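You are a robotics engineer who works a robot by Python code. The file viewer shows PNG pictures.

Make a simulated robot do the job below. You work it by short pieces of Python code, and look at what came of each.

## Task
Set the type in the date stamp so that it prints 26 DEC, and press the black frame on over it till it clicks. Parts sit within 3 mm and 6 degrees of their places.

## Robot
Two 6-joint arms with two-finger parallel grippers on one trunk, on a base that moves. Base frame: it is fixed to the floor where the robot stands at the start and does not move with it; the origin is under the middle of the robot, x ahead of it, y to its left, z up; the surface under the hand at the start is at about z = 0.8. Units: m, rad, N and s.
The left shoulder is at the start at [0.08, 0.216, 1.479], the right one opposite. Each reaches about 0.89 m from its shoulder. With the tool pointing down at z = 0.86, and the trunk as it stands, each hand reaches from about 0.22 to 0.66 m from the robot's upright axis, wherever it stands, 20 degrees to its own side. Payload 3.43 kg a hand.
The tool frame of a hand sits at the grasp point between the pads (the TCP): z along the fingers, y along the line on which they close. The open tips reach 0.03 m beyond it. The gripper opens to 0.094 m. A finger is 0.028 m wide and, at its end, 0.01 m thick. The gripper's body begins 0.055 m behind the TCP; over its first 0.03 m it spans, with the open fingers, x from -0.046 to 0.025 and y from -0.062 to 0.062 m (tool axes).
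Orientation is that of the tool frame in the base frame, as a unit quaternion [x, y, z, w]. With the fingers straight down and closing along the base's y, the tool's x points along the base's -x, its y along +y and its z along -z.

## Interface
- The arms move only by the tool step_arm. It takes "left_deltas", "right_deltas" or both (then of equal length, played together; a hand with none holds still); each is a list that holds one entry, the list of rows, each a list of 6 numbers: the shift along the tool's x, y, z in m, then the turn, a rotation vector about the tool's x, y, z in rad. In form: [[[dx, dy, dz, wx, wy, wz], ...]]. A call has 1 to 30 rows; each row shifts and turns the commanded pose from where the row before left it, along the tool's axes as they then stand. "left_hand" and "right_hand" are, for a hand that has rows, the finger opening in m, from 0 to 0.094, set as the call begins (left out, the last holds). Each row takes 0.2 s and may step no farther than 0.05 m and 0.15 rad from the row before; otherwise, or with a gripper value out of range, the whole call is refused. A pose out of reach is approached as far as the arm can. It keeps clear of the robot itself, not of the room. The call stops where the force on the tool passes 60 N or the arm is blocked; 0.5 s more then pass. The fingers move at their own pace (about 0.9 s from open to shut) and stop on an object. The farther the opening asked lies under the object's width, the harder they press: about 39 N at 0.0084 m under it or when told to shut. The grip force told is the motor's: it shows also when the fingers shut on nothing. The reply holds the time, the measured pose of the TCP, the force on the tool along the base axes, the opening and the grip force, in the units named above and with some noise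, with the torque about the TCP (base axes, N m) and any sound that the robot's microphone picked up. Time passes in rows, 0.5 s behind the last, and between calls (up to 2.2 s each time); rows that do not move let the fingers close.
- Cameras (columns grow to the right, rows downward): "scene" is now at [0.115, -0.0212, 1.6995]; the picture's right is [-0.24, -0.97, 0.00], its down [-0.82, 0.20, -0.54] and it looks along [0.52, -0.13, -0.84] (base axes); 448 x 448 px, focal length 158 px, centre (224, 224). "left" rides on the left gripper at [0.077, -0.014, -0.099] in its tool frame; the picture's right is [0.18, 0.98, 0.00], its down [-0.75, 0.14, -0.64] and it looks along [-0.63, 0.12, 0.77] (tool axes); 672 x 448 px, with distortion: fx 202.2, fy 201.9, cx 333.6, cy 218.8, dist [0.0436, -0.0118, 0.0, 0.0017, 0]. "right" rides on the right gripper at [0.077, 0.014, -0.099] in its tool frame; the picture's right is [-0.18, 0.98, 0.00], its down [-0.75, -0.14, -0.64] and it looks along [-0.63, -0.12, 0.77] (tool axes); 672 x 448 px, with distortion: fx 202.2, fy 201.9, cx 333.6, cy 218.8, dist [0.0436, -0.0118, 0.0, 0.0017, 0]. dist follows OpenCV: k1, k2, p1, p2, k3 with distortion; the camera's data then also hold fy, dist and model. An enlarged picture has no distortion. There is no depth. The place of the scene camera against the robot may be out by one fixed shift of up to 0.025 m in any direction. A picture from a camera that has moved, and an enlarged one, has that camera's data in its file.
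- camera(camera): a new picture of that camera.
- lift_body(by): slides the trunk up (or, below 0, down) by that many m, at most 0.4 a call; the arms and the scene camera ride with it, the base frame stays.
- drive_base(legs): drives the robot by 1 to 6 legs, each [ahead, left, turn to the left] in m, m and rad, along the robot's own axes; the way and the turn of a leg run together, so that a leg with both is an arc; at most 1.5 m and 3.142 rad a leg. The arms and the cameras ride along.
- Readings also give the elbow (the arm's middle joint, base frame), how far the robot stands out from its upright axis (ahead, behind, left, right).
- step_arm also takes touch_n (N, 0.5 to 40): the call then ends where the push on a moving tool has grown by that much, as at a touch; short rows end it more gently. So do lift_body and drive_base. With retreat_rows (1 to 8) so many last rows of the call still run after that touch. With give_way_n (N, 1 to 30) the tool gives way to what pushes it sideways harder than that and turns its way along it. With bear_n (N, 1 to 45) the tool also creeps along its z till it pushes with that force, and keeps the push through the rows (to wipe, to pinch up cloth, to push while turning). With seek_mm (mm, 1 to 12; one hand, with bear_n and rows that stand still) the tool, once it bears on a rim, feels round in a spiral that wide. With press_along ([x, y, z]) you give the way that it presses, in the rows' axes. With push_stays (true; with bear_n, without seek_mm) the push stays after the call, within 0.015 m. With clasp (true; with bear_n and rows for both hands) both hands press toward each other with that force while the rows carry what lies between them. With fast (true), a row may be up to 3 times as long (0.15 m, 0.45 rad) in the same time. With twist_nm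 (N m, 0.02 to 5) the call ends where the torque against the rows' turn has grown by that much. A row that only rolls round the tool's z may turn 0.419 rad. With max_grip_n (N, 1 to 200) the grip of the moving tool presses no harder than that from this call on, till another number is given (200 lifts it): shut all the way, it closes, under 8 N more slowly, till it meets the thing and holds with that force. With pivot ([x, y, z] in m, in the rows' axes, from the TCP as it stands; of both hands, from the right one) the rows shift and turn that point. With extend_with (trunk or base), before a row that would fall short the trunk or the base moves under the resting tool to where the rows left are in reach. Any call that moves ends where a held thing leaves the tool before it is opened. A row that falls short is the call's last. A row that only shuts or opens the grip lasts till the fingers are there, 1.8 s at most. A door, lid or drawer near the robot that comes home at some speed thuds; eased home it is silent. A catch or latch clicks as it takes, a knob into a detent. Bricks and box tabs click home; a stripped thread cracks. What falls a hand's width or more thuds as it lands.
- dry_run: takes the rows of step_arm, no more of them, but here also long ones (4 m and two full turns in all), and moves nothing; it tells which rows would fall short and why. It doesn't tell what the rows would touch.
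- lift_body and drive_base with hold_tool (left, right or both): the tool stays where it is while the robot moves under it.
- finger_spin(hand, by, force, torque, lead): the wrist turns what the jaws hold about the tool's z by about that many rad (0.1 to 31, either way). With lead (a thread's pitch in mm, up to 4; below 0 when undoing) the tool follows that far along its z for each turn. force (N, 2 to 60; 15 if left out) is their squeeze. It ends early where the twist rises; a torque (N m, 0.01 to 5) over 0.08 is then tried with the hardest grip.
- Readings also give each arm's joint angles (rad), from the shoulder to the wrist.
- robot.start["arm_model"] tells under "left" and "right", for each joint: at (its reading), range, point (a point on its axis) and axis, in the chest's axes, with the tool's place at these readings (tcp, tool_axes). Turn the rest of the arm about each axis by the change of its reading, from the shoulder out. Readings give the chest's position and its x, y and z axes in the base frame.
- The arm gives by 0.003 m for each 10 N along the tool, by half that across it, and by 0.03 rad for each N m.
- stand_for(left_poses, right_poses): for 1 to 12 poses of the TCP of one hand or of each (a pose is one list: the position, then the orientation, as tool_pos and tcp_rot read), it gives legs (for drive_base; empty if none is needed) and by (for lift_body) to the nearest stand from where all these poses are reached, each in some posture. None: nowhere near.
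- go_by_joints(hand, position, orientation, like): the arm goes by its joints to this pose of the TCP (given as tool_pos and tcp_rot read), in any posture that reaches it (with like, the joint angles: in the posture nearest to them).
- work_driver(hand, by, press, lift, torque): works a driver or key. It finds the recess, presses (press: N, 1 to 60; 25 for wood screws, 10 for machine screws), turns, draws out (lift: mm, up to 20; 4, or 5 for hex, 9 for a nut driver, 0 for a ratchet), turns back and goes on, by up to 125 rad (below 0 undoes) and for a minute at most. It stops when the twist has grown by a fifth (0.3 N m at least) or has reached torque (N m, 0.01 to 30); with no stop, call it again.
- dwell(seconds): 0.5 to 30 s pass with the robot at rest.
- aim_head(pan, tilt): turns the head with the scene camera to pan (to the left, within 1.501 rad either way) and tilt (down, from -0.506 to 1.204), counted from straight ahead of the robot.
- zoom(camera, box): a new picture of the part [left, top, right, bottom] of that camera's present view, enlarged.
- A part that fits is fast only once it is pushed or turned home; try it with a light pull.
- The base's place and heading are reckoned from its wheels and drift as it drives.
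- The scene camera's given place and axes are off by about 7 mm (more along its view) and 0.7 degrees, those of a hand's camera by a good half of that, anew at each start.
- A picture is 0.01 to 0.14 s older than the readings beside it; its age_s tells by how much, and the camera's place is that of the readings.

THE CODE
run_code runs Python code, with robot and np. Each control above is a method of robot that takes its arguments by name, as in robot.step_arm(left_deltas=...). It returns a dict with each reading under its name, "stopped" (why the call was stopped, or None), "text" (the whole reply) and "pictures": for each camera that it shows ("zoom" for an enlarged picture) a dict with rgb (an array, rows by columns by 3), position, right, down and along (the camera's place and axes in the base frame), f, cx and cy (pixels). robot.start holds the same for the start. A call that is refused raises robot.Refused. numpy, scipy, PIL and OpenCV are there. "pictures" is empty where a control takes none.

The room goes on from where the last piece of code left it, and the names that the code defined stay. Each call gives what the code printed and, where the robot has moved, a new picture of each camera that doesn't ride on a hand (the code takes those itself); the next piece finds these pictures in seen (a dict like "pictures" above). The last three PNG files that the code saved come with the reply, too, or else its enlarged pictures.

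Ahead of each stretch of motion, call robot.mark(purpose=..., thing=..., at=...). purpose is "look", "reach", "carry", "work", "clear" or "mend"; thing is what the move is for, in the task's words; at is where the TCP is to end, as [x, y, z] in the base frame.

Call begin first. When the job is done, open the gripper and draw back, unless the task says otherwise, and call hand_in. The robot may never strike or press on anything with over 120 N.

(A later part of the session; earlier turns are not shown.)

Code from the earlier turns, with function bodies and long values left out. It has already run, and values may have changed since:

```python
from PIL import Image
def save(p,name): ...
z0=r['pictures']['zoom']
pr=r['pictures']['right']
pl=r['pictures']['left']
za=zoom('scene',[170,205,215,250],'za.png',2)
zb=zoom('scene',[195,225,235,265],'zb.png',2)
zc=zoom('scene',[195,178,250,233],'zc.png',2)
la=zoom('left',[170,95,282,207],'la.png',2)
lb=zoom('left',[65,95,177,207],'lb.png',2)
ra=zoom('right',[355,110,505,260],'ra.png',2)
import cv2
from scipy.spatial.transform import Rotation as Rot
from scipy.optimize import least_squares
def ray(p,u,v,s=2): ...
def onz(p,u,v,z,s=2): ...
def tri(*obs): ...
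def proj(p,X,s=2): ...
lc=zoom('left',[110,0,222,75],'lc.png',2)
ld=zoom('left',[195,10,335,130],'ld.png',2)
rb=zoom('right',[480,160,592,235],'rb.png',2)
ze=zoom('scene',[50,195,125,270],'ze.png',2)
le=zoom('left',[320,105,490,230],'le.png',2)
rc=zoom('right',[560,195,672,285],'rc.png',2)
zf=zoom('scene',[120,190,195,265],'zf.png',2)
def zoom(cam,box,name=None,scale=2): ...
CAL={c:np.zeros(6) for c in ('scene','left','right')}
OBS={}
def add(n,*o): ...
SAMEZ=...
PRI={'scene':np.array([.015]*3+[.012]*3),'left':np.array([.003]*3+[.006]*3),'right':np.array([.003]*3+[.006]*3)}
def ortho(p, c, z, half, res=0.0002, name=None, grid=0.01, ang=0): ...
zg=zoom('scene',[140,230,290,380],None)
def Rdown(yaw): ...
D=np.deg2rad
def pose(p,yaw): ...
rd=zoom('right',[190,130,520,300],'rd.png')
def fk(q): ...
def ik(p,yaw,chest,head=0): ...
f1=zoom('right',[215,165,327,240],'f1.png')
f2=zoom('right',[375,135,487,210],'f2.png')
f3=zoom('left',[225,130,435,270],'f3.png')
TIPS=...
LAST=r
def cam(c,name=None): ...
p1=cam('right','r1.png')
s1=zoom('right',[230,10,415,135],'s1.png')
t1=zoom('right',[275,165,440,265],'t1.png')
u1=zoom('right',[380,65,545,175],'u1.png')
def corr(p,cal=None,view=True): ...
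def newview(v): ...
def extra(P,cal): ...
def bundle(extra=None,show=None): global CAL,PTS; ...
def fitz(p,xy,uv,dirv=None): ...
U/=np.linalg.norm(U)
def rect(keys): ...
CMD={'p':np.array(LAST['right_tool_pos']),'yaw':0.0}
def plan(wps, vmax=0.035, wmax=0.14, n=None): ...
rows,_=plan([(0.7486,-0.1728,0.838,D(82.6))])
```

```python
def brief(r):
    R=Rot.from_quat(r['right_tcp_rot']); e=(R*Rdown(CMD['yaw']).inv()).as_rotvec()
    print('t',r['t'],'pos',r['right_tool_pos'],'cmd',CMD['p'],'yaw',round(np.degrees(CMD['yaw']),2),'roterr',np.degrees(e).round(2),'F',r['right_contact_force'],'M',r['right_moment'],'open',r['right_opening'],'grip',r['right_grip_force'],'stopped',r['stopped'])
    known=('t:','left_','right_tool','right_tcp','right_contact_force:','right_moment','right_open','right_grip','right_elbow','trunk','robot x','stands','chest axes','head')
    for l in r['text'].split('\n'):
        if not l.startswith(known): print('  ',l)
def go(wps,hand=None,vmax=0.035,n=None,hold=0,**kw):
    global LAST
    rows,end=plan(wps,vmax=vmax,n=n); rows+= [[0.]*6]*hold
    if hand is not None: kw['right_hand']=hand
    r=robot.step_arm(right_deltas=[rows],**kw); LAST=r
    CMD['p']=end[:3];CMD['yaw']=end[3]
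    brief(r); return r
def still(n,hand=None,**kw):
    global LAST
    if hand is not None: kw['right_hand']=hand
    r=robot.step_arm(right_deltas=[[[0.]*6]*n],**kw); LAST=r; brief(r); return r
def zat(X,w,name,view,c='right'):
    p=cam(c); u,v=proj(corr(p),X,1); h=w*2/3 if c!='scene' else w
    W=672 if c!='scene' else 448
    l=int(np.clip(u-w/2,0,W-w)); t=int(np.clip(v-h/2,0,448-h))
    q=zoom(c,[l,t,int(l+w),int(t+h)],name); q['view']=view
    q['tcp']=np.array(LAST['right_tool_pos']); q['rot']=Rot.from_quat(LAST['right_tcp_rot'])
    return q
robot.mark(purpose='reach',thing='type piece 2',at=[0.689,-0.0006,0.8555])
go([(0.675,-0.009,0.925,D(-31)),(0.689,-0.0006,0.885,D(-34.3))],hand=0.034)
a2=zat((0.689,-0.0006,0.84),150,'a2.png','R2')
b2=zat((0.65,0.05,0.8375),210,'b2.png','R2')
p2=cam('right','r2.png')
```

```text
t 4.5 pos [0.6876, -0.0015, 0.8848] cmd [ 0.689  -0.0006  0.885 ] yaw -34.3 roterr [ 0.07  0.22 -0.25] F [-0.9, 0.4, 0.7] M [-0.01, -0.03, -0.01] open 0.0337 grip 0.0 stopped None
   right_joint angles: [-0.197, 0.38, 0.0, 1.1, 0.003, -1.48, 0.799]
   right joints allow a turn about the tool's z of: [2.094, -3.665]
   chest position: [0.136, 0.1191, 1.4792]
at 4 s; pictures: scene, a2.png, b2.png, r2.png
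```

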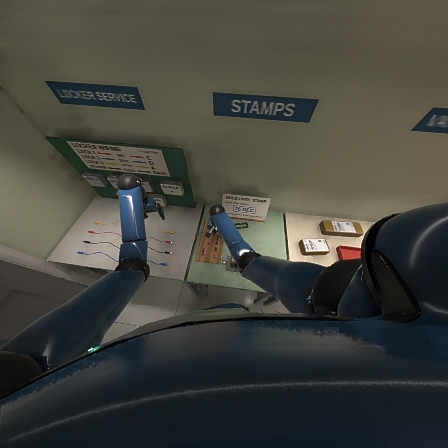

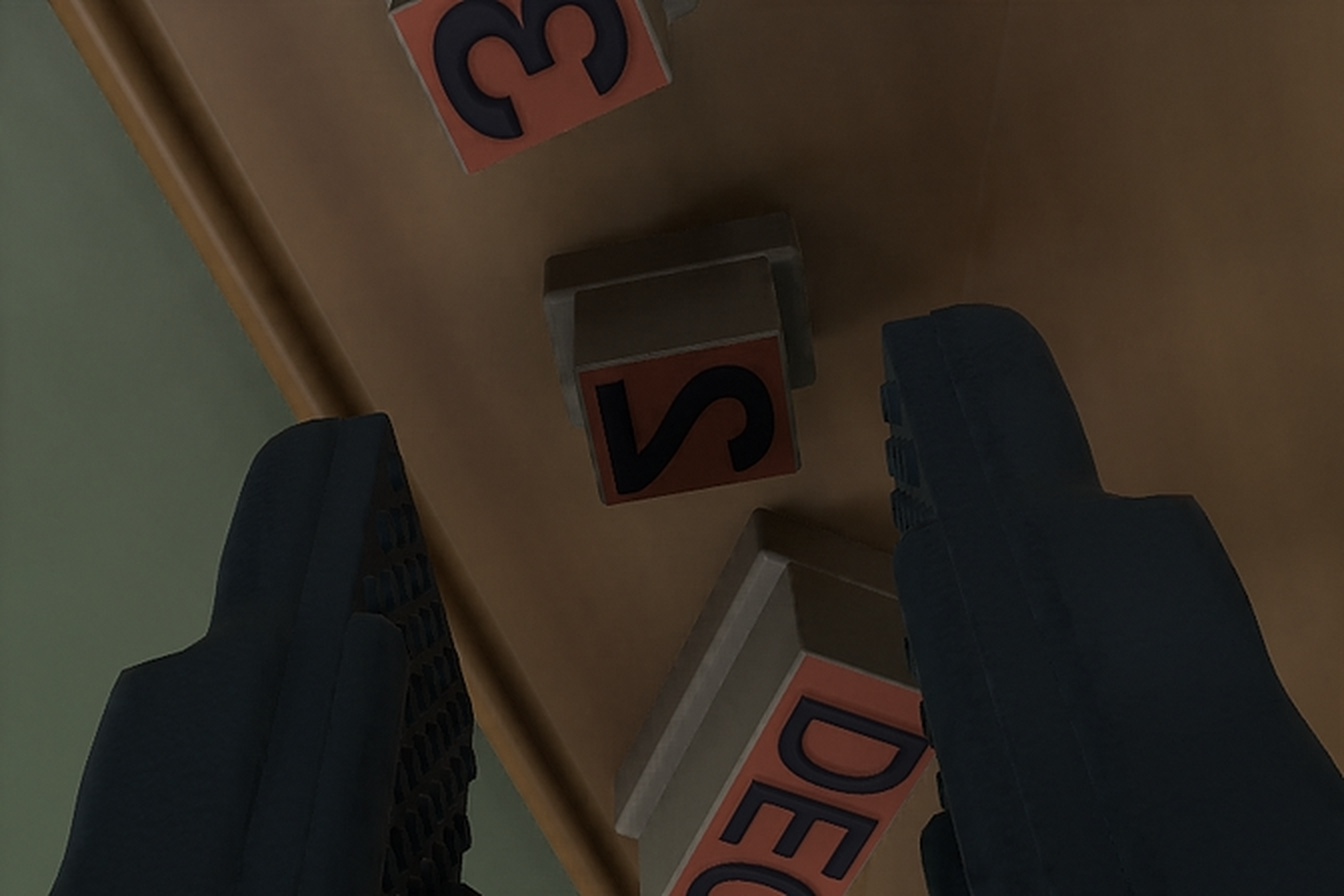

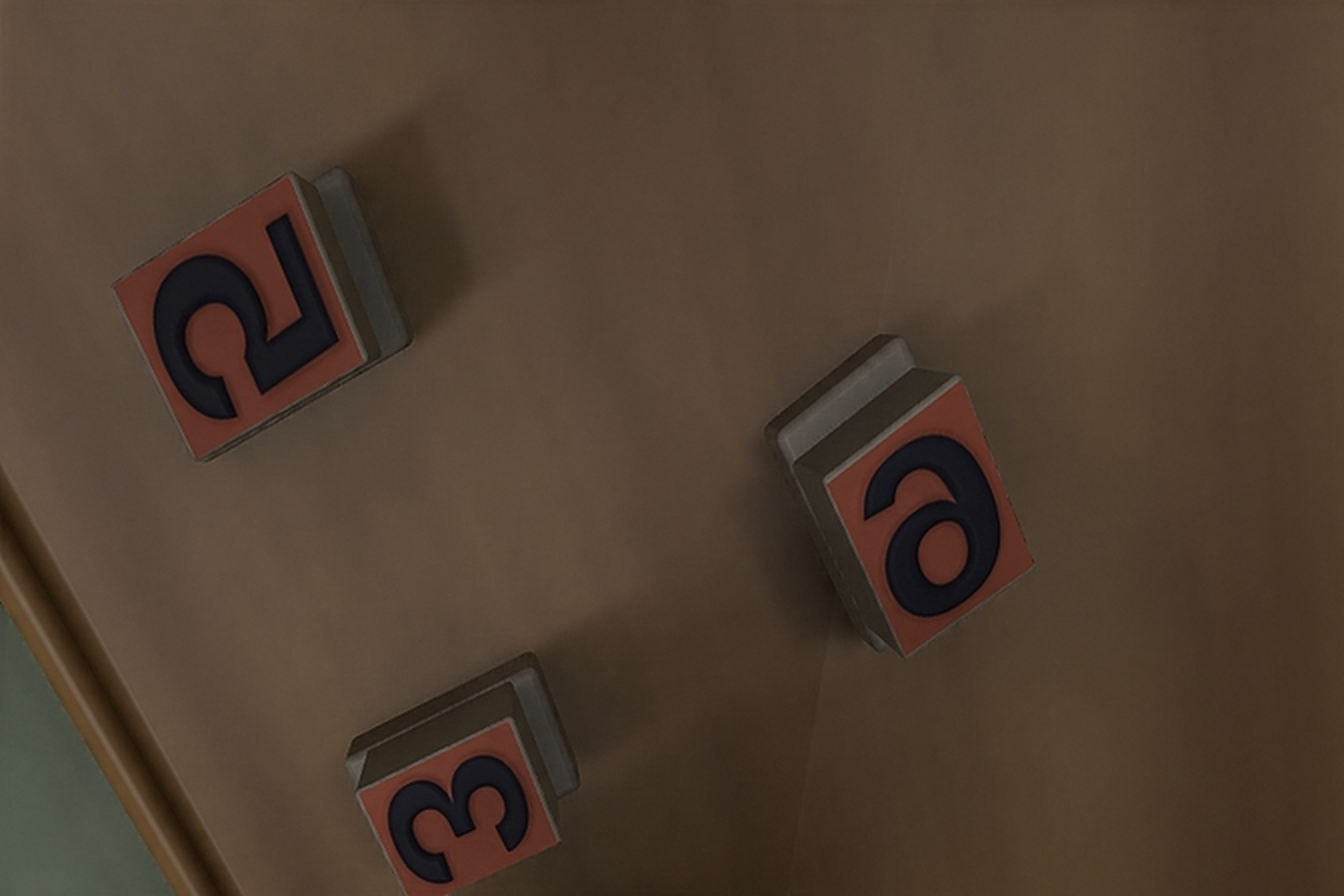

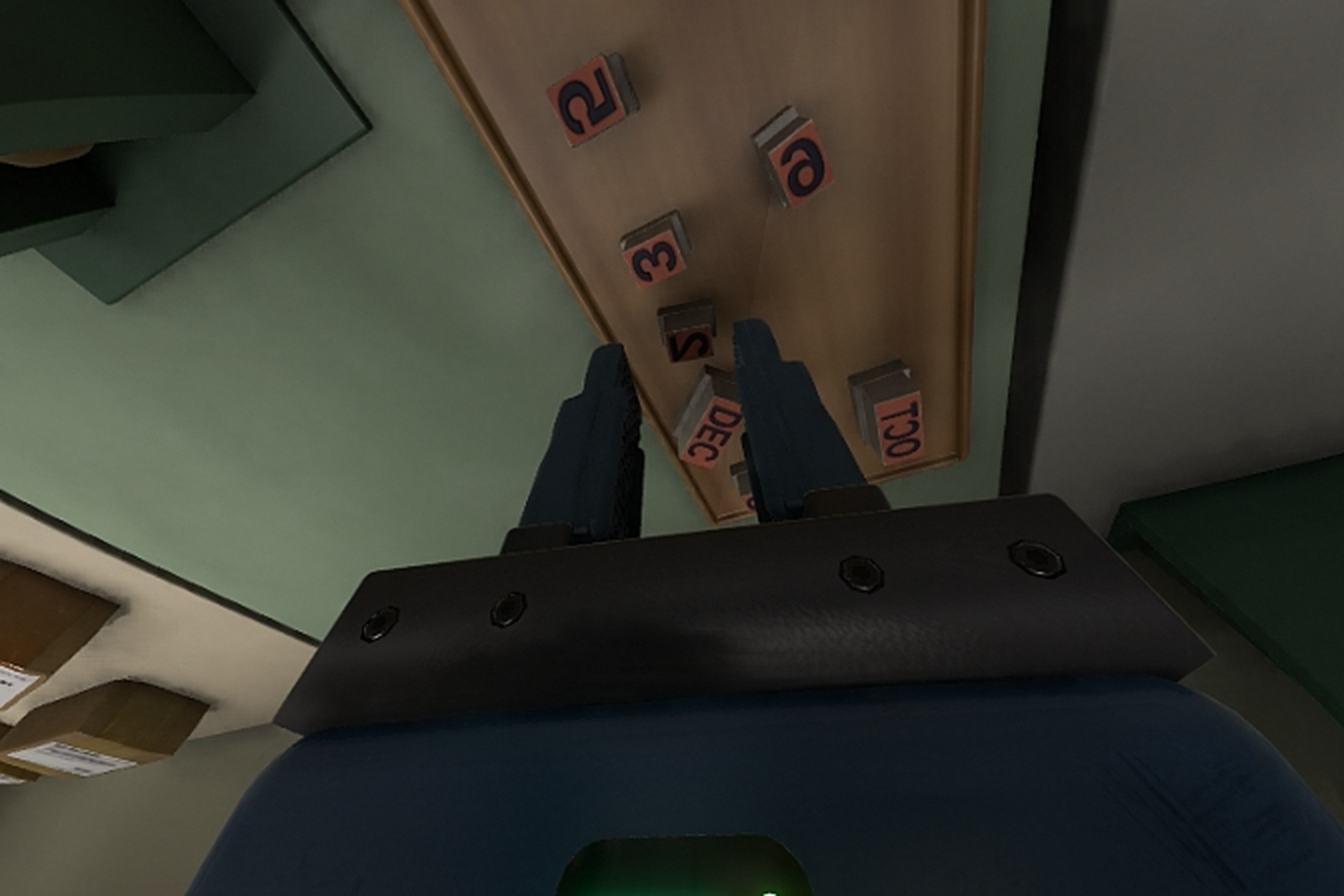

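```python
newview('R2')
for k,uv in {'2a':(779,334),'2b':(579,371),'2c':(605,506),'2d':(801,471),'DEC1':(806,652)}.items(): add(k,(a2,*uv))
for k,uv in {'6a':(960,377),'6b':(824,479),'6c':(904,658),'6d':(1036,565)}.items(): add(k,(b2,*uv))
# nominal mount in the tool frame
def mk(side):
    s=1 if side=='right' else -1
    ps=np.arctan2(0.119,0.6314); th=D(40.0)
    al=np.array([-np.sin(th)*np.cos(ps),-s*np.sin(th)*np.sin(ps),np.cos(th)]); ri=np.array([-s*np.sin(ps),np.cos(ps),0]); dn=np.cross(al,ri)
    return dict(position=np.array([0.0767,s*0.0144,-0.0988]),right=ri,down=dn,along=al)
MNT={c:mk(c) for c in ('left','right')}
print(MNT['right']); print(a2['rot'].inv().apply(np.array([a2['position']-a2['tcp'],a2['right'],a2['down'],a2['along']])))
def tool(p,cal=None):
    q=dict(p); q.update(MNT[p['cam']]); return corr(q,cal,False)
def toolpose(p):
    q=corr(p); t=tool(p)
    Rw=np.stack([q['right'],q['down'],q['along']],1); Rt=np.stack([t['right'],t['down'],t['along']],1)
    R=Rw@Rt.T; return q['position']-R@t['position'],Rot.from_matrix(R)
TIPS=[(f1,(620,168),1,-1,.094),(f1,(791,553),-1,-1,.094),(f2,(509,205),1,1,.094),(f2,(478,660),-1,1,.094),
      (f3,(253,182),1,-1,.094),(f3,(260,408),-1,-1,.094),(f3,(1147,345),1,1,.094),(f3,(1056,540),-1,1,.094),
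      (a2,(387,412),1,-1,.0338),(a2,(882,323),1,1,.0338)]
def extra(P,cal):
    E=np.array([onz(tool(p,cal),*uv,0.03)[:2]*[sx,sy]-[0,op/2] for p,uv,sx,sy,op in TIPS])
    extra.m=E.mean(0); extra.E=E
    return ((E-E.mean(0))/0.0003).ravel()
bundle(extra,show=('2','6','DEC','in','h')); print(extra.E)
for ks in (['2a','2b','2c','2d'],['6a','6b','6c','6d'],['DEC1','DEC3','DEC4','DEC2'],['inNL','inNR','inFR','inFL']): print(ks[0],rect(ks))
print(toolpose(a2)[0],a2['tcp'])
```

```text
{'position': array([ 0.0767,  0.0144, -0.0988]), 'right': array([-0.1852,  0.9827,  0.    ]), 'down': array([-0.7528, -0.1419, -0.6428]), 'along': array([-0.6317, -0.1191,  0.766 ])}
[[ 0.077   0.0143 -0.0983]
 [-0.1834  0.983  -0.0024]
 [-0.7534 -0.1422 -0.6421]
 [-0.6315 -0.116   0.7666]]
scene [ 0.0161  0.0066 -0.0055  0.0007  0.0096 -0.0112] [0.0029 0.0031 0.0023 0.0032 0.003  0.002 ]
left [ 0.0001 -0.0017  0.0026  0.0006  0.0008 -0.0075] [0.0004 0.0005 0.001  0.0031 0.0022 0.0015]
right [-0.0054  0.0012  0.0103  0.0081 -0.0011  0.0039] [0.0003 0.0003 0.001  0.002  0.0018 0.0014]
odo [-0.0015 -0.0007  0.0001  0.0006  0.0001  0.    ] [0.0008 0.001  0.0004 0.0009 0.0008 0.0015]
R0 [ 0.0001 -0.0002  0.0001  0.0006  0.0003 -0.0003] [0.0005 0.0005 0.0005 0.0009 0.0009 0.0009]
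L0 [-0.0002  0.0002 -0.      0.0003  0.     -0.0001] [0.0005 0.0005 0.0005 0.001  0.001  0.001 ]
R1 [-0.0001 -0.     -0.0006 -0.0005 -0.      0.0003] [0.0004 0.0004 0.0004 0.0009 0.0009 0.0009]
R2 [ 0.0001  0.      0.0005 -0.     -0.0001 -0.0004] [0.0004 0.0004 0.0004 0.001  0.001  0.001 ]
DEC1 [ 0.716  -0.0087  0.8323] [0.0007 0.0005 0.0011] [('S0', -5.3, -1.5), ('L0', 0.4, 0.9), ('R1', 0.7, -0.7), ('R2', -0.8, 0.4)]
DEC2 [ 0.7318 -0.0021  0.8324] [0.0008 0.0006 0.0011] [('S0', -1.5, -9.8), ('L0', 0.7, -0.5), ('R1', -0.7, -0.2)]
DEC3 [ 0.7314 -0.0444  0.8323] [0.0008 0.0006 0.0011] [('S0', -0.7, -0.3), ('L0', -0.3, -1.0), ('R1', 0.5, 1.4)]
DEC4 [ 0.747  -0.0378  0.8324] [0.0008 0.0006 0.0011] [('S0', -3.5, -4.3), ('L0', 0.8, -0.1), ('R1', -1.5, -0.6)]
6a [0.666  0.0698 0.8323] [0.0007 0.0005 0.0011] [('S0', 1.0, 5.6), ('L0', -0.2, 0.9), ('R2', -0.1, -0.1)]
6b [0.6636 0.0571 0.8323] [0.0007 0.0005 0.0011] [('S0', 1.4, 5.0), ('L0', -0.4, -1.1), ('R2', 0.7, 0.2)]
6c [0.6809 0.054  0.8323] [0.0007 0.0005 0.0011] [('S0', -0.1, -0.1), ('L0', -2.1, -2.4), ('R2', 1.2, 0.1)]
6d [0.6831 0.067  0.8323] [0.0007 0.0005 0.0011] [('S0', -1.2, 1.2), ('L0', -0.2, 0.6), ('R2', -0.2, -0.1)]
2a [0.6905 0.0107 0.8323] [0.0007 0.0005 0.0011] [('S0', 1.4, -0.9), ('L0', -1.6, 0.2), ('R1', 0.0, -0.0), ('R2', 0.3, -0.4)]
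2b [ 0.6809 -0.0035  0.8323] [0.0007 0.0005 0.0011] [('S0', -0.3, -0.3), ('L0', 1.0, 0.1), ('R1', 0.6, 1.1), ('R2', -0.8, 0.1)]
2c [ 0.6915 -0.0109  0.8323] [0.0007 0.0005 0.0011] [('S0', 1.5, 1.9), ('L0', -0.8, 3.4), ('R1', 0.5, -0.7), ('R2', -0.1, -0.1)]
2d [0.7014 0.0036 0.8323] [0.0007 0.0005 0.0011] [('S0', 2.3, 1.0), ('L0', -0.3, 0.9), ('R1', 0.5, -1.5), ('R2', 0.0, 0.2)]
hL [ 0.756  -0.1325  0.8105] [0.001  0.0008 0.0013] [('R1', 0.7, 0.3), ('S0', 0.6, 0.3), ('L0', -0.4, -0.1)]
hR [ 0.7456 -0.2127  0.8105] [0.001  0.0009 0.0013] [('R1', 0.7, 0.2), ('S0', 0.4, 0.9), ('L0', -0.5, 0.1)]
hoNL [ 0.497  -0.0278  0.8883] [0.0006 0.0005 0.0011] [('R0', -0.8, 0.7), ('S0', -0.6, 0.1), ('R1', 0.8, -0.8)]
inNR [ 0.4773 -0.111   0.8994] [0.0006 0.0005 0.0011] [('S0', 1.0, 0.7), ('R1', 0.1, 0.0)]
inFR [ 0.5003 -0.1201  0.8994] [0.0006 0.0005 0.0011] [('S0', 0.9, 0.7), ('R1', 0.1, 0.0)]
inNL [ 0.5023 -0.0468  0.8993] [0.0006 0.0005 0.0011] [('S0', 0.4, -1.6), ('R1', 0.0, -0.1)]
inFL [ 0.5253 -0.056   0.8993] [0.0006 0.0005 0.0011] [('S0', 0.4, -0.3), ('R1', 0.0, -0.0)]
[[0.0139 0.0012]
 [0.0138 0.0013]
 [0.0137 0.0013]
 [0.0138 0.0013]
 [0.014  0.0013]
 [0.0136 0.0011]
 [0.0138 0.0011]
 [0.0142 0.0014]
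 [0.0138 0.001 ]
 [0.0138 0.001 ]]
2a (array([ 0.6911, -0.    ,  0.8323]), np.float64(55.85406797976453), np.float64(-34.12591446638388), np.float64(0.017341808806932688), np.float64(0.01301317118684405))
6a (array([0.6734, 0.062 , 0.8323]), np.float64(79.92372362903647), np.float64(-9.775149511317752), np.float64(0.013082531952220814), np.float64(0.017445067015973516))
DEC1 (array([ 0.7316, -0.0232,  0.8323]), np.float64(113.23807360457529), np.float64(22.726323454534178), np.float64(0.03883319220415647), np.float64(0.017016141963799247))
inNL (array([ 0.5013, -0.0835,  0.8993]), np.float64(68.70046488168238), np.float64(-21.67331703316081), np.float64(0.06883278355038802), np.float64(0.0247418863225535))
[ 0.6876 -0.0011  0.8847] [ 0.6876 -0.0015  0.8848]
at 4 s; pictures: none, as the robot has not moved
```

```python
def sync(p=None,yaw=None):
    CMD['p']=np.array(LAST['right_tool_pos'] if p is None else p,float)
    if yaw is not None: CMD['yaw']=yaw
sync(toolpose(a2)[0])
go([(0.6911,0.0,0.8508,D(-34.1))],vmax=0.012)
a3=zat((0.691,0,0.83),150,'a3.png','R3')
```

```text
t 5.6 pos [0.6907, -0.0014, 0.849] cmd [0.6911 0.     0.8508] yaw -34.1 roterr [ 0.14  0.08 -0.34] F [-0.7, -0.2, -0.6] M [0.0, 0.01, 0.03] open 0.0337 grip 0.1 stopped None
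   right_joint angles: [-0.197, 0.429, 0.0, 0.909, 0.003, -1.339, 0.796]
   right joints allow a turn about the tool's z of: [2.094, -3.665]
   chest position: [0.136, 0.1191, 1.4792]
at 6 s; pictures: scene, a3.png
```

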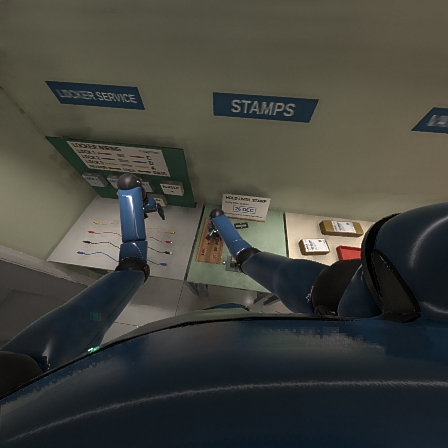

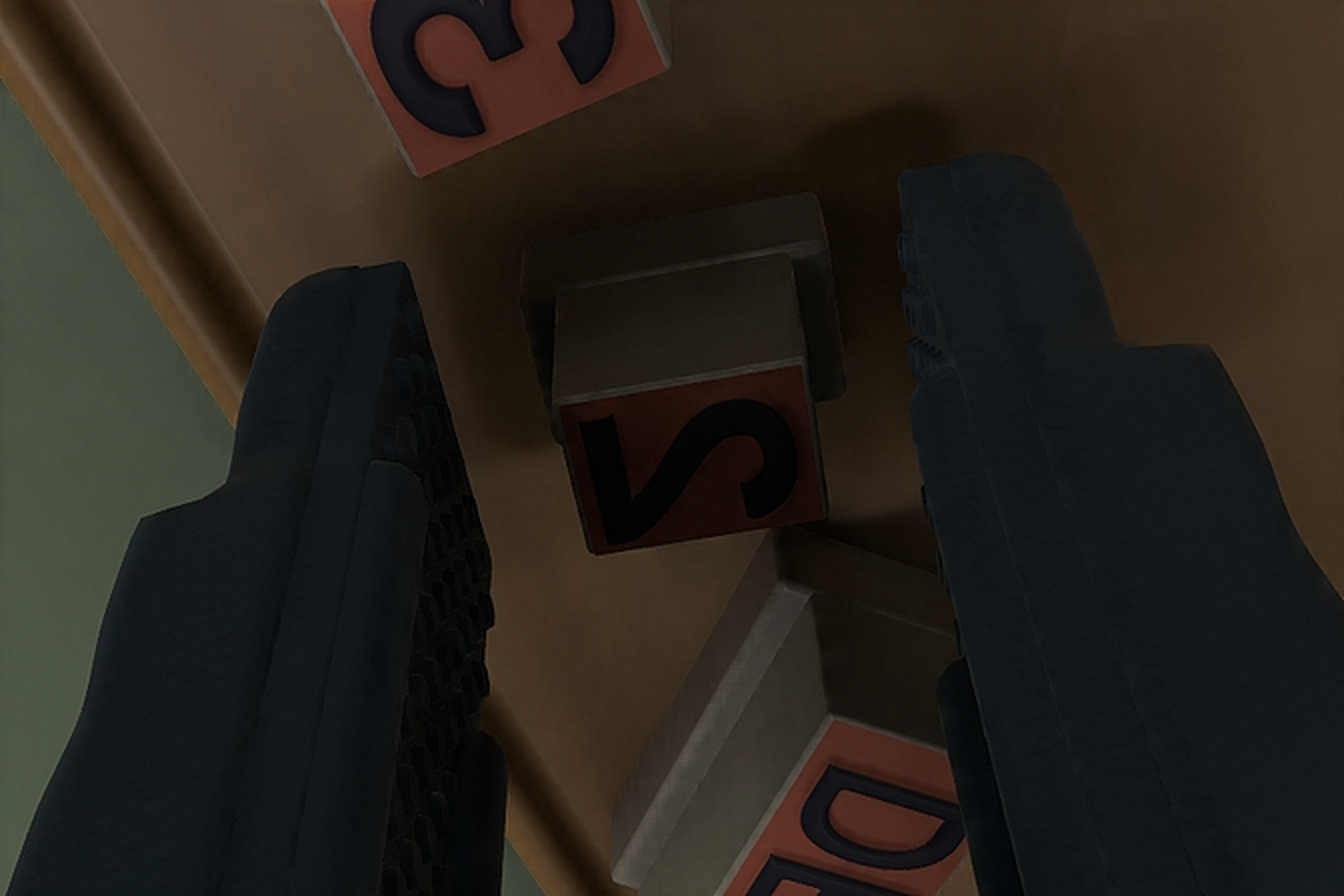

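```python
def fitrect(p,uvs,w,h,z0=0.017,tilt=False,frame='tool'):
    # corners in order (+x,+y),(+x,-y),(-x,-y),(-x,+y) of the tool; None if hidden
    q=tool(p); S=np.array([[1,1],[1,-1],[-1,-1],[-1,1]])*[w/2,h/2]; S=np.c_[S,np.zeros(4)]
    idx=[i for i,u in enumerate(uvs) if u is not None]; U=np.array([uvs[i] for i in idx])
    def f(x):
        R=Rot.from_rotvec([x[4],x[5],x[3]] if tilt else [0,0,x[3]]); return (proj(q,R.apply(S[idx])+x[:3])-U).ravel()
    s=least_squares(f,[0,0,z0,0]+([0,0] if tilt else []),x_scale=1e-3)
    print('centre',s.x[:3],'rot deg',np.degrees(s.x[3:]),'res',s.fun.round(1)); return s.x
fitrect(a3,[(805,363),(557,404),(591,556),(830,517)],0.013,0.0174)
fitrect(a2,[(779,334),(579,371),(605,506),(801,471)],0.013,0.0174)
newview('R3')
for k,uv in zip(['2a','2b','2c','2d'],[(805,363),(557,404),(591,556),(830,517)]): add(k,(a3,*uv))
add('DEC1',(a3,833,716))
bundle(extra,show=('2','DEC1'))
print(toolpose(a3)[0],a3['tcp'],rect(['2a','2b','2c','2d']))
```

```text
centre [0.0007 0.0008 0.0176] rot deg [-0.0863] res [ 1.3 -1.  -1.2  0.6  1.6 -0.5 -1.8  0.9]
centre [-0.0028  0.0028  0.0531] rot deg [-0.3221] res [ 1.7  0.  -1.7  0.9  1.2 -0.9 -1.3 -0.1]
scene [ 0.0168  0.0065 -0.0053  0.0006  0.0088 -0.0113] [0.0029 0.003  0.0023 0.0032 0.003  0.002 ]
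left [ 0.0001 -0.0017  0.0028  0.0007  0.0012 -0.0075] [0.0004 0.0005 0.001  0.003  0.0022 0.0015]
right [-0.0055  0.0012  0.0107  0.0081 -0.0002  0.004 ] [0.0003 0.0003 0.0009 0.002  0.0018 0.0014]
odo [-0.0014 -0.0006  0.0001  0.0006  0.0001  0.0004] [0.0008 0.001  0.0004 0.0009 0.0008 0.0014]
R0 [ 0.0002 -0.0002  0.0001  0.0004  0.0004 -0.0003] [0.0005 0.0005 0.0005 0.0009 0.0009 0.0009]
L0 [-0.0002  0.0002  0.      0.0003  0.     -0.0001] [0.0005 0.0005 0.0005 0.001  0.001  0.001 ]
R1 [ 0.      0.0002 -0.0005 -0.0004 -0.0002  0.0005] [0.0004 0.0004 0.0004 0.0009 0.0009 0.0009]
R2 [ 0.0002  0.0006  0.0006  0.0003 -0.0003 -0.0002] [0.0004 0.0003 0.0004 0.001  0.001  0.0009]
R3 [-0.0002 -0.0008 -0.0002 -0.0003  0.0001 -0.0003] [0.0004 0.0004 0.0004 0.001  0.001  0.001 ]
DEC1 [ 0.7164 -0.0081  0.832 ] [0.0006 0.0005 0.001 ] [('S0', -5.4, -1.6), ('L0', 0.6, 1.2), ('R1', 0.9, -0.6), ('R2', -0.3, 0.5), ('R3', -0.5, -0.0)]
2a [0.6909 0.0113 0.832 ] [0.0006 0.0004 0.001 ] [('S0', 1.3, -1.0), ('L0', -1.4, 0.6), ('R1', 0.3, 0.1), ('R2', 1.2, -0.3), ('R3', -0.7, -0.1)]
2b [ 0.6811 -0.003   0.832 ] [0.0006 0.0004 0.001 ] [('S0', -0.2, -0.1), ('L0', 0.7, -0.3), ('R1', 0.5, 0.7), ('R2', -2.0, -0.2), ('R3', 0.7, 0.3)]
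2c [ 0.6918 -0.0105  0.8321] [0.0006 0.0005 0.001 ] [('S0', 1.6, 1.9), ('L0', -1.2, 3.2), ('R1', 0.3, -0.8), ('R2', -1.0, 0.1), ('R3', 0.8, -0.4)]
2d [0.7018 0.0041 0.8321] [0.0006 0.0004 0.001 ] [('S0', 2.2, 1.0), ('L0', 0.0, 1.1), ('R1', 0.8, -1.5), ('R2', 0.7, 0.0), ('R3', -0.8, 0.3)]
[ 0.6909 -0.0001  0.851 ] [ 0.6907 -0.0014  0.849 ] (array([0.6914, 0.0005, 0.832 ]), np.float64(55.744909403835656), np.float64(-34.07931055700156), np.float64(0.017486742482046166), np.float64(0.013023703979232486))
at 6 s; pictures: none, as the robot has not moved
```

```python
still(1,hand=0.0,max_grip_n=20)
a4=zat((0.691,0,0.83),130,'a4.png','R4')
```

```text
t 7.2 pos [0.6906, -0.0011, 0.8491] cmd [0.6911 0.     0.8508] yaw -34.1 roterr [0.03 0.11 0.16] F [0.2, -0.1, 0.1] M [0.01, -0.02, 0.02] open 0.0173 grip 19.2 stopped None
   right_mean force: [-0.06, 0.12, 0.06]
   right_joint angles: [-0.197, 0.429, 0.0, 0.908, 0.003, -1.34, 0.787]
   right joints allow a turn about the tool's z of: [2.094, -3.665]
   chest position: [0.136, 0.1191, 1.4792]
at 7 s; pictures: scene, a4.png
```

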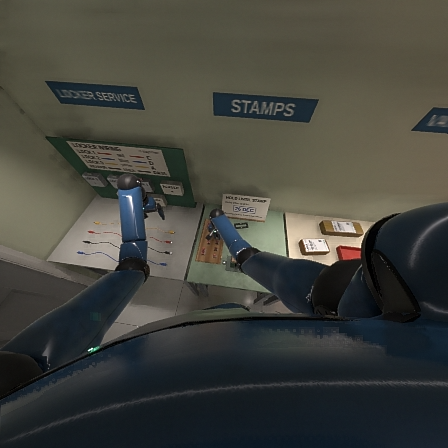

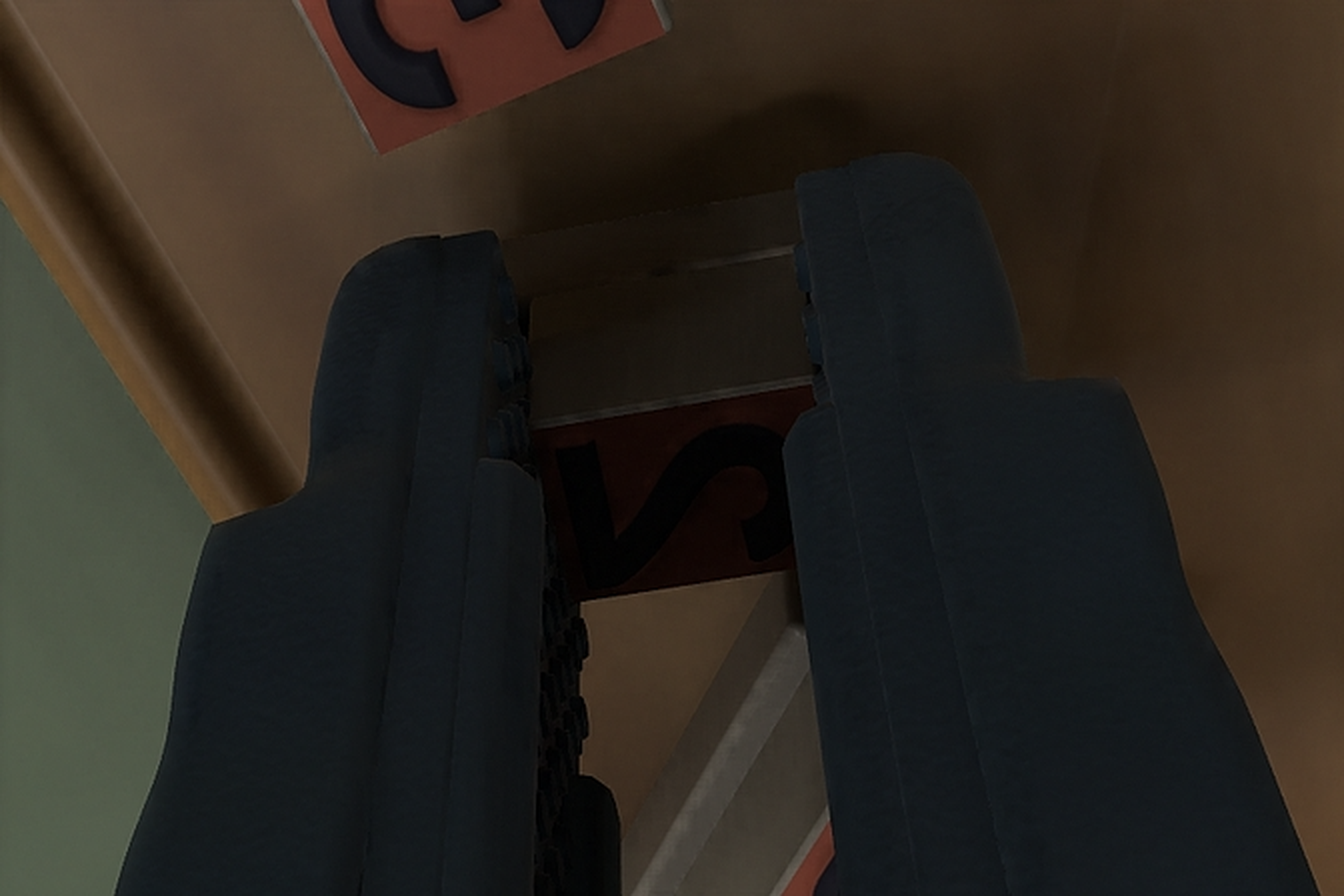

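```python
def rawpose(p):
    t=MNT[p['cam']]; Rw=np.stack([p['right'],p['down'],p['along']],1); Rt=np.stack([t['right'],t['down'],t['along']],1)
    R=Rot.from_matrix(Rw@Rt.T); return p['position']-R.apply(t['position']),R
for p in (a2,b2,a3,a4):
    P,R=rawpose(p); print(P,p['tcp'],np.degrees((R*p['rot'].inv()).as_rotvec()),p['rot'].inv().apply(p['position']-p['tcp']))
for i in range(2):
    p=cam('right'); print(rawpose(p)[0])
def bright(p,name,g=0.55,s=2):
    im=(255*(np.asarray(p['rgb'])/255.)**g).astype('uint8'); im=cv2.resize(im,None,fx=s,fy=s,interpolation=cv2.INTER_CUBIC)
    if name: Image.fromarray(im).save(name)
    return im
def box(im,q,c,size,R=None,col=(0,255,0),z0=0,z1=0):
    R=R or Rot.identity()
    S=np.array([[1,1],[1,-1],[-1,-1],[-1,1]])*np.array(size)/2
    A=proj(q,R.apply(np.c_[S,np.full(4,z0)])+c)-.5;B=proj(q,R.apply(np.c_[S,np.full(4,z1)])+c)-.5
    I=lambda a:tuple(int(round(v*16)) for v in a)
    for i in range(4):
        for a,b in ((A[i],A[(i+1)%4]),(B[i],B[(i+1)%4]),(A[i],B[i])): cv2.line(im,I(a),I(b),col,1,cv2.LINE_AA,4)
x=fitrect(a3,[(805,363),(557,404),(591,556),(830,517)],0.013,0.0175)
im=bright(a3,None); q=tool(a3)
box(im,q,x[:3],(0.013,0.0175),z1=0.0165); box(im,q,x[:3],(0.013,0.0235),z0=0.0165,z1=0.0255,col=(0,255,255))
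Image.fromarray(im).save('o1.png')
```

```text
[ 0.6875 -0.0011  0.8843] [ 0.6876 -0.0015  0.8848] [ 0.1331 -0.0597  0.1014] [ 0.077   0.0143 -0.0983]
[ 0.6875 -0.0011  0.8843] [ 0.6876 -0.0015  0.8848] [ 0.1331 -0.0597  0.1014] [ 0.077   0.0143 -0.0983]
[0.6912 0.0007 0.8511] [ 0.6907 -0.0014  0.849 ] [0.0538 0.0968 0.1481] [ 0.0774  0.0162 -0.1011]
[ 0.6915 -0.0002  0.8519] [ 0.6906 -0.0011  0.8491] [0.1359 0.0893 0.101 ] [ 0.0762  0.0155 -0.1019]
[ 0.6915 -0.0002  0.8519]
[ 0.6915 -0.0002  0.8519]
centre [0.0002 0.0008 0.0184] rot deg [-0.106] res [ 1.6 -0.8 -1.3  1.   1.3 -0.8 -1.7  0.5]
at 7 s; pictures: o1.png
```

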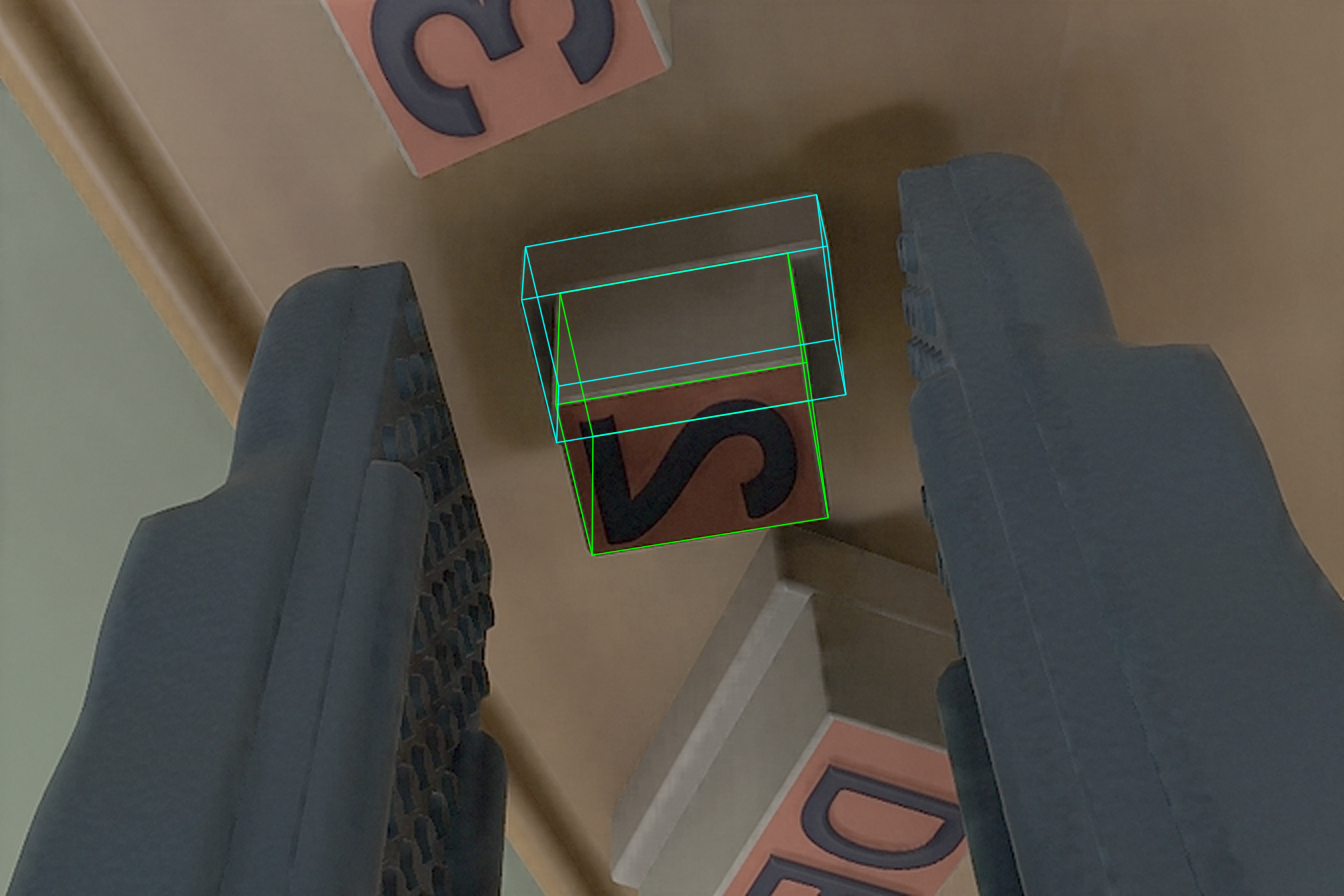

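```python
def fkpos(r):
    P,R=fk(np.array(r['right_joint angles'])); return np.array(r['chest position'])+np.array(r['chest axes']).T@P
print(fkpos(LAST))
SC=rect(['inNL','inNR','inFR','inFL'])[0]; SY=D(68.65); Bv=np.array([np.cos(SY),np.sin(SY),0]); Av=np.array([np.sin(SY),-np.cos(SY),0])
T=SC+Bv*0.0267; print(SC,T)
robot.mark(purpose='carry',thing='type piece 2',at=[float(T[0]),float(T[1]),0.935])
go([(0.690,-0.0003,0.89,D(-34.1)),(0.60,-0.03,0.955,D(17)),(T[0]+0.012,T[1]+0.004,0.966,D(63)),(T[0],T[1],0.954,SY)])
print(fkpos(LAST))
a5=zat(SC+Bv*0.003,230,'a5.png','R5'); print(rawpose(a5)[0])
```

```text
[ 0.6902 -0.0017  0.8506]
[ 0.5016 -0.0832  0.8991] [ 0.5113 -0.0583  0.8991]
t 12.3 pos [0.512, -0.0585, 0.9534] cmd [ 0.5113 -0.0583  0.954 ] yaw 68.65 roterr [-0.25 -0.03  0.  ] F [-0.1, -0.5, 0.4] M [0.0, 0.01, 0.01] open 0.0173 grip 18.7 stopped None
   right_joint angles: [-0.131, -0.152, 0.0, 1.976, -0.003, -1.824, -1.07]
   right joints allow a turn about the tool's z of: [4.014, -1.92]
   chest position: [0.1359, 0.1191, 1.4792]
[ 0.5113 -0.0584  0.9543]
[ 0.513  -0.0585  0.9549]
at 12 s; pictures: scene, a5.png
```

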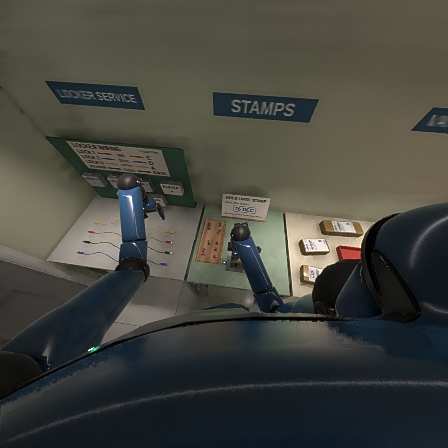

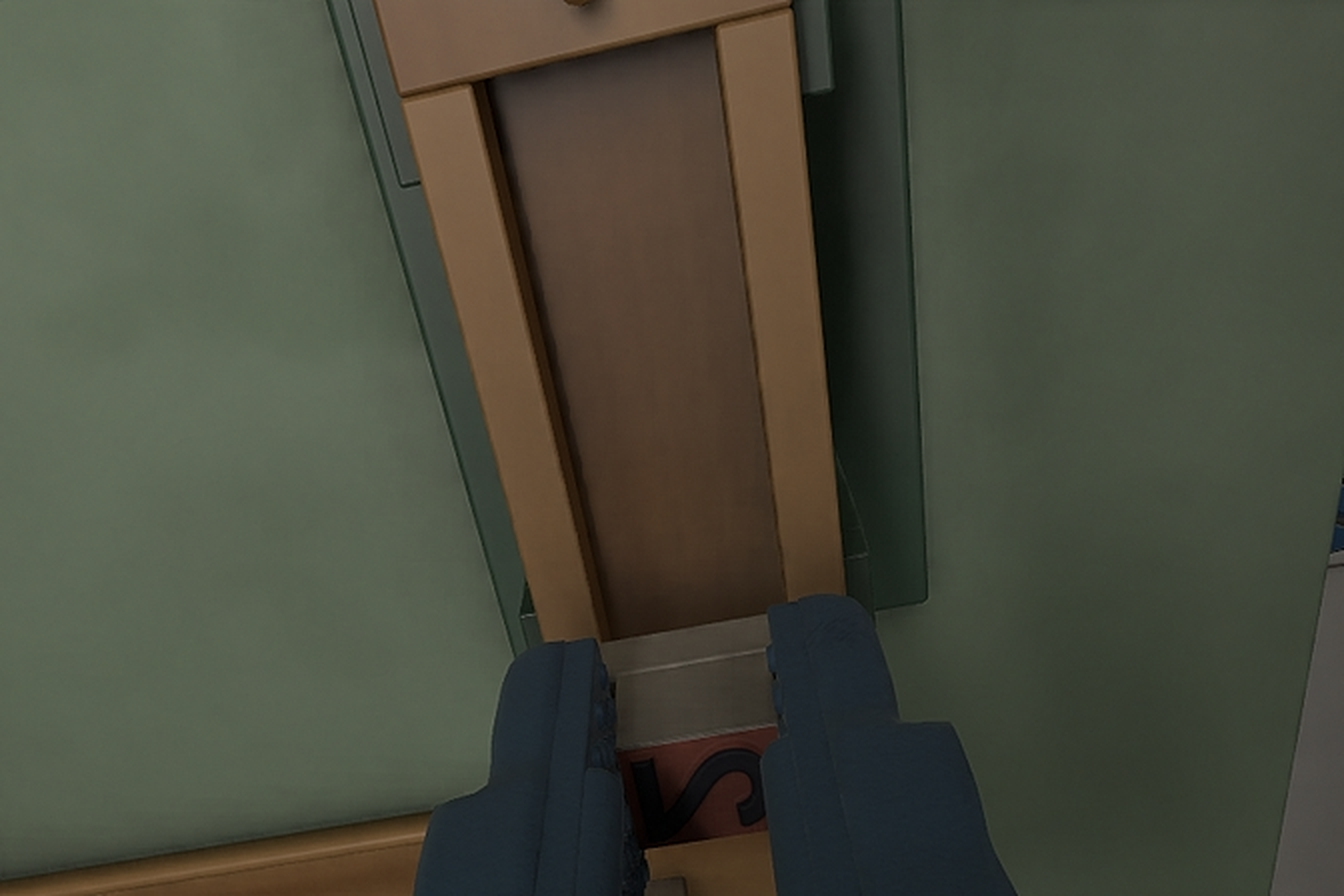

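```python
b5=zat(SC-Bv*0.03,150,None,'R5'); bright(b5,'b5.png',0.7)
c5=zat(SC+Bv*0.022,130,None,'R5'); bright(c5,'c5.png',0.7)
```

```text
at 12 s; pictures: b5.png, c5.png
```

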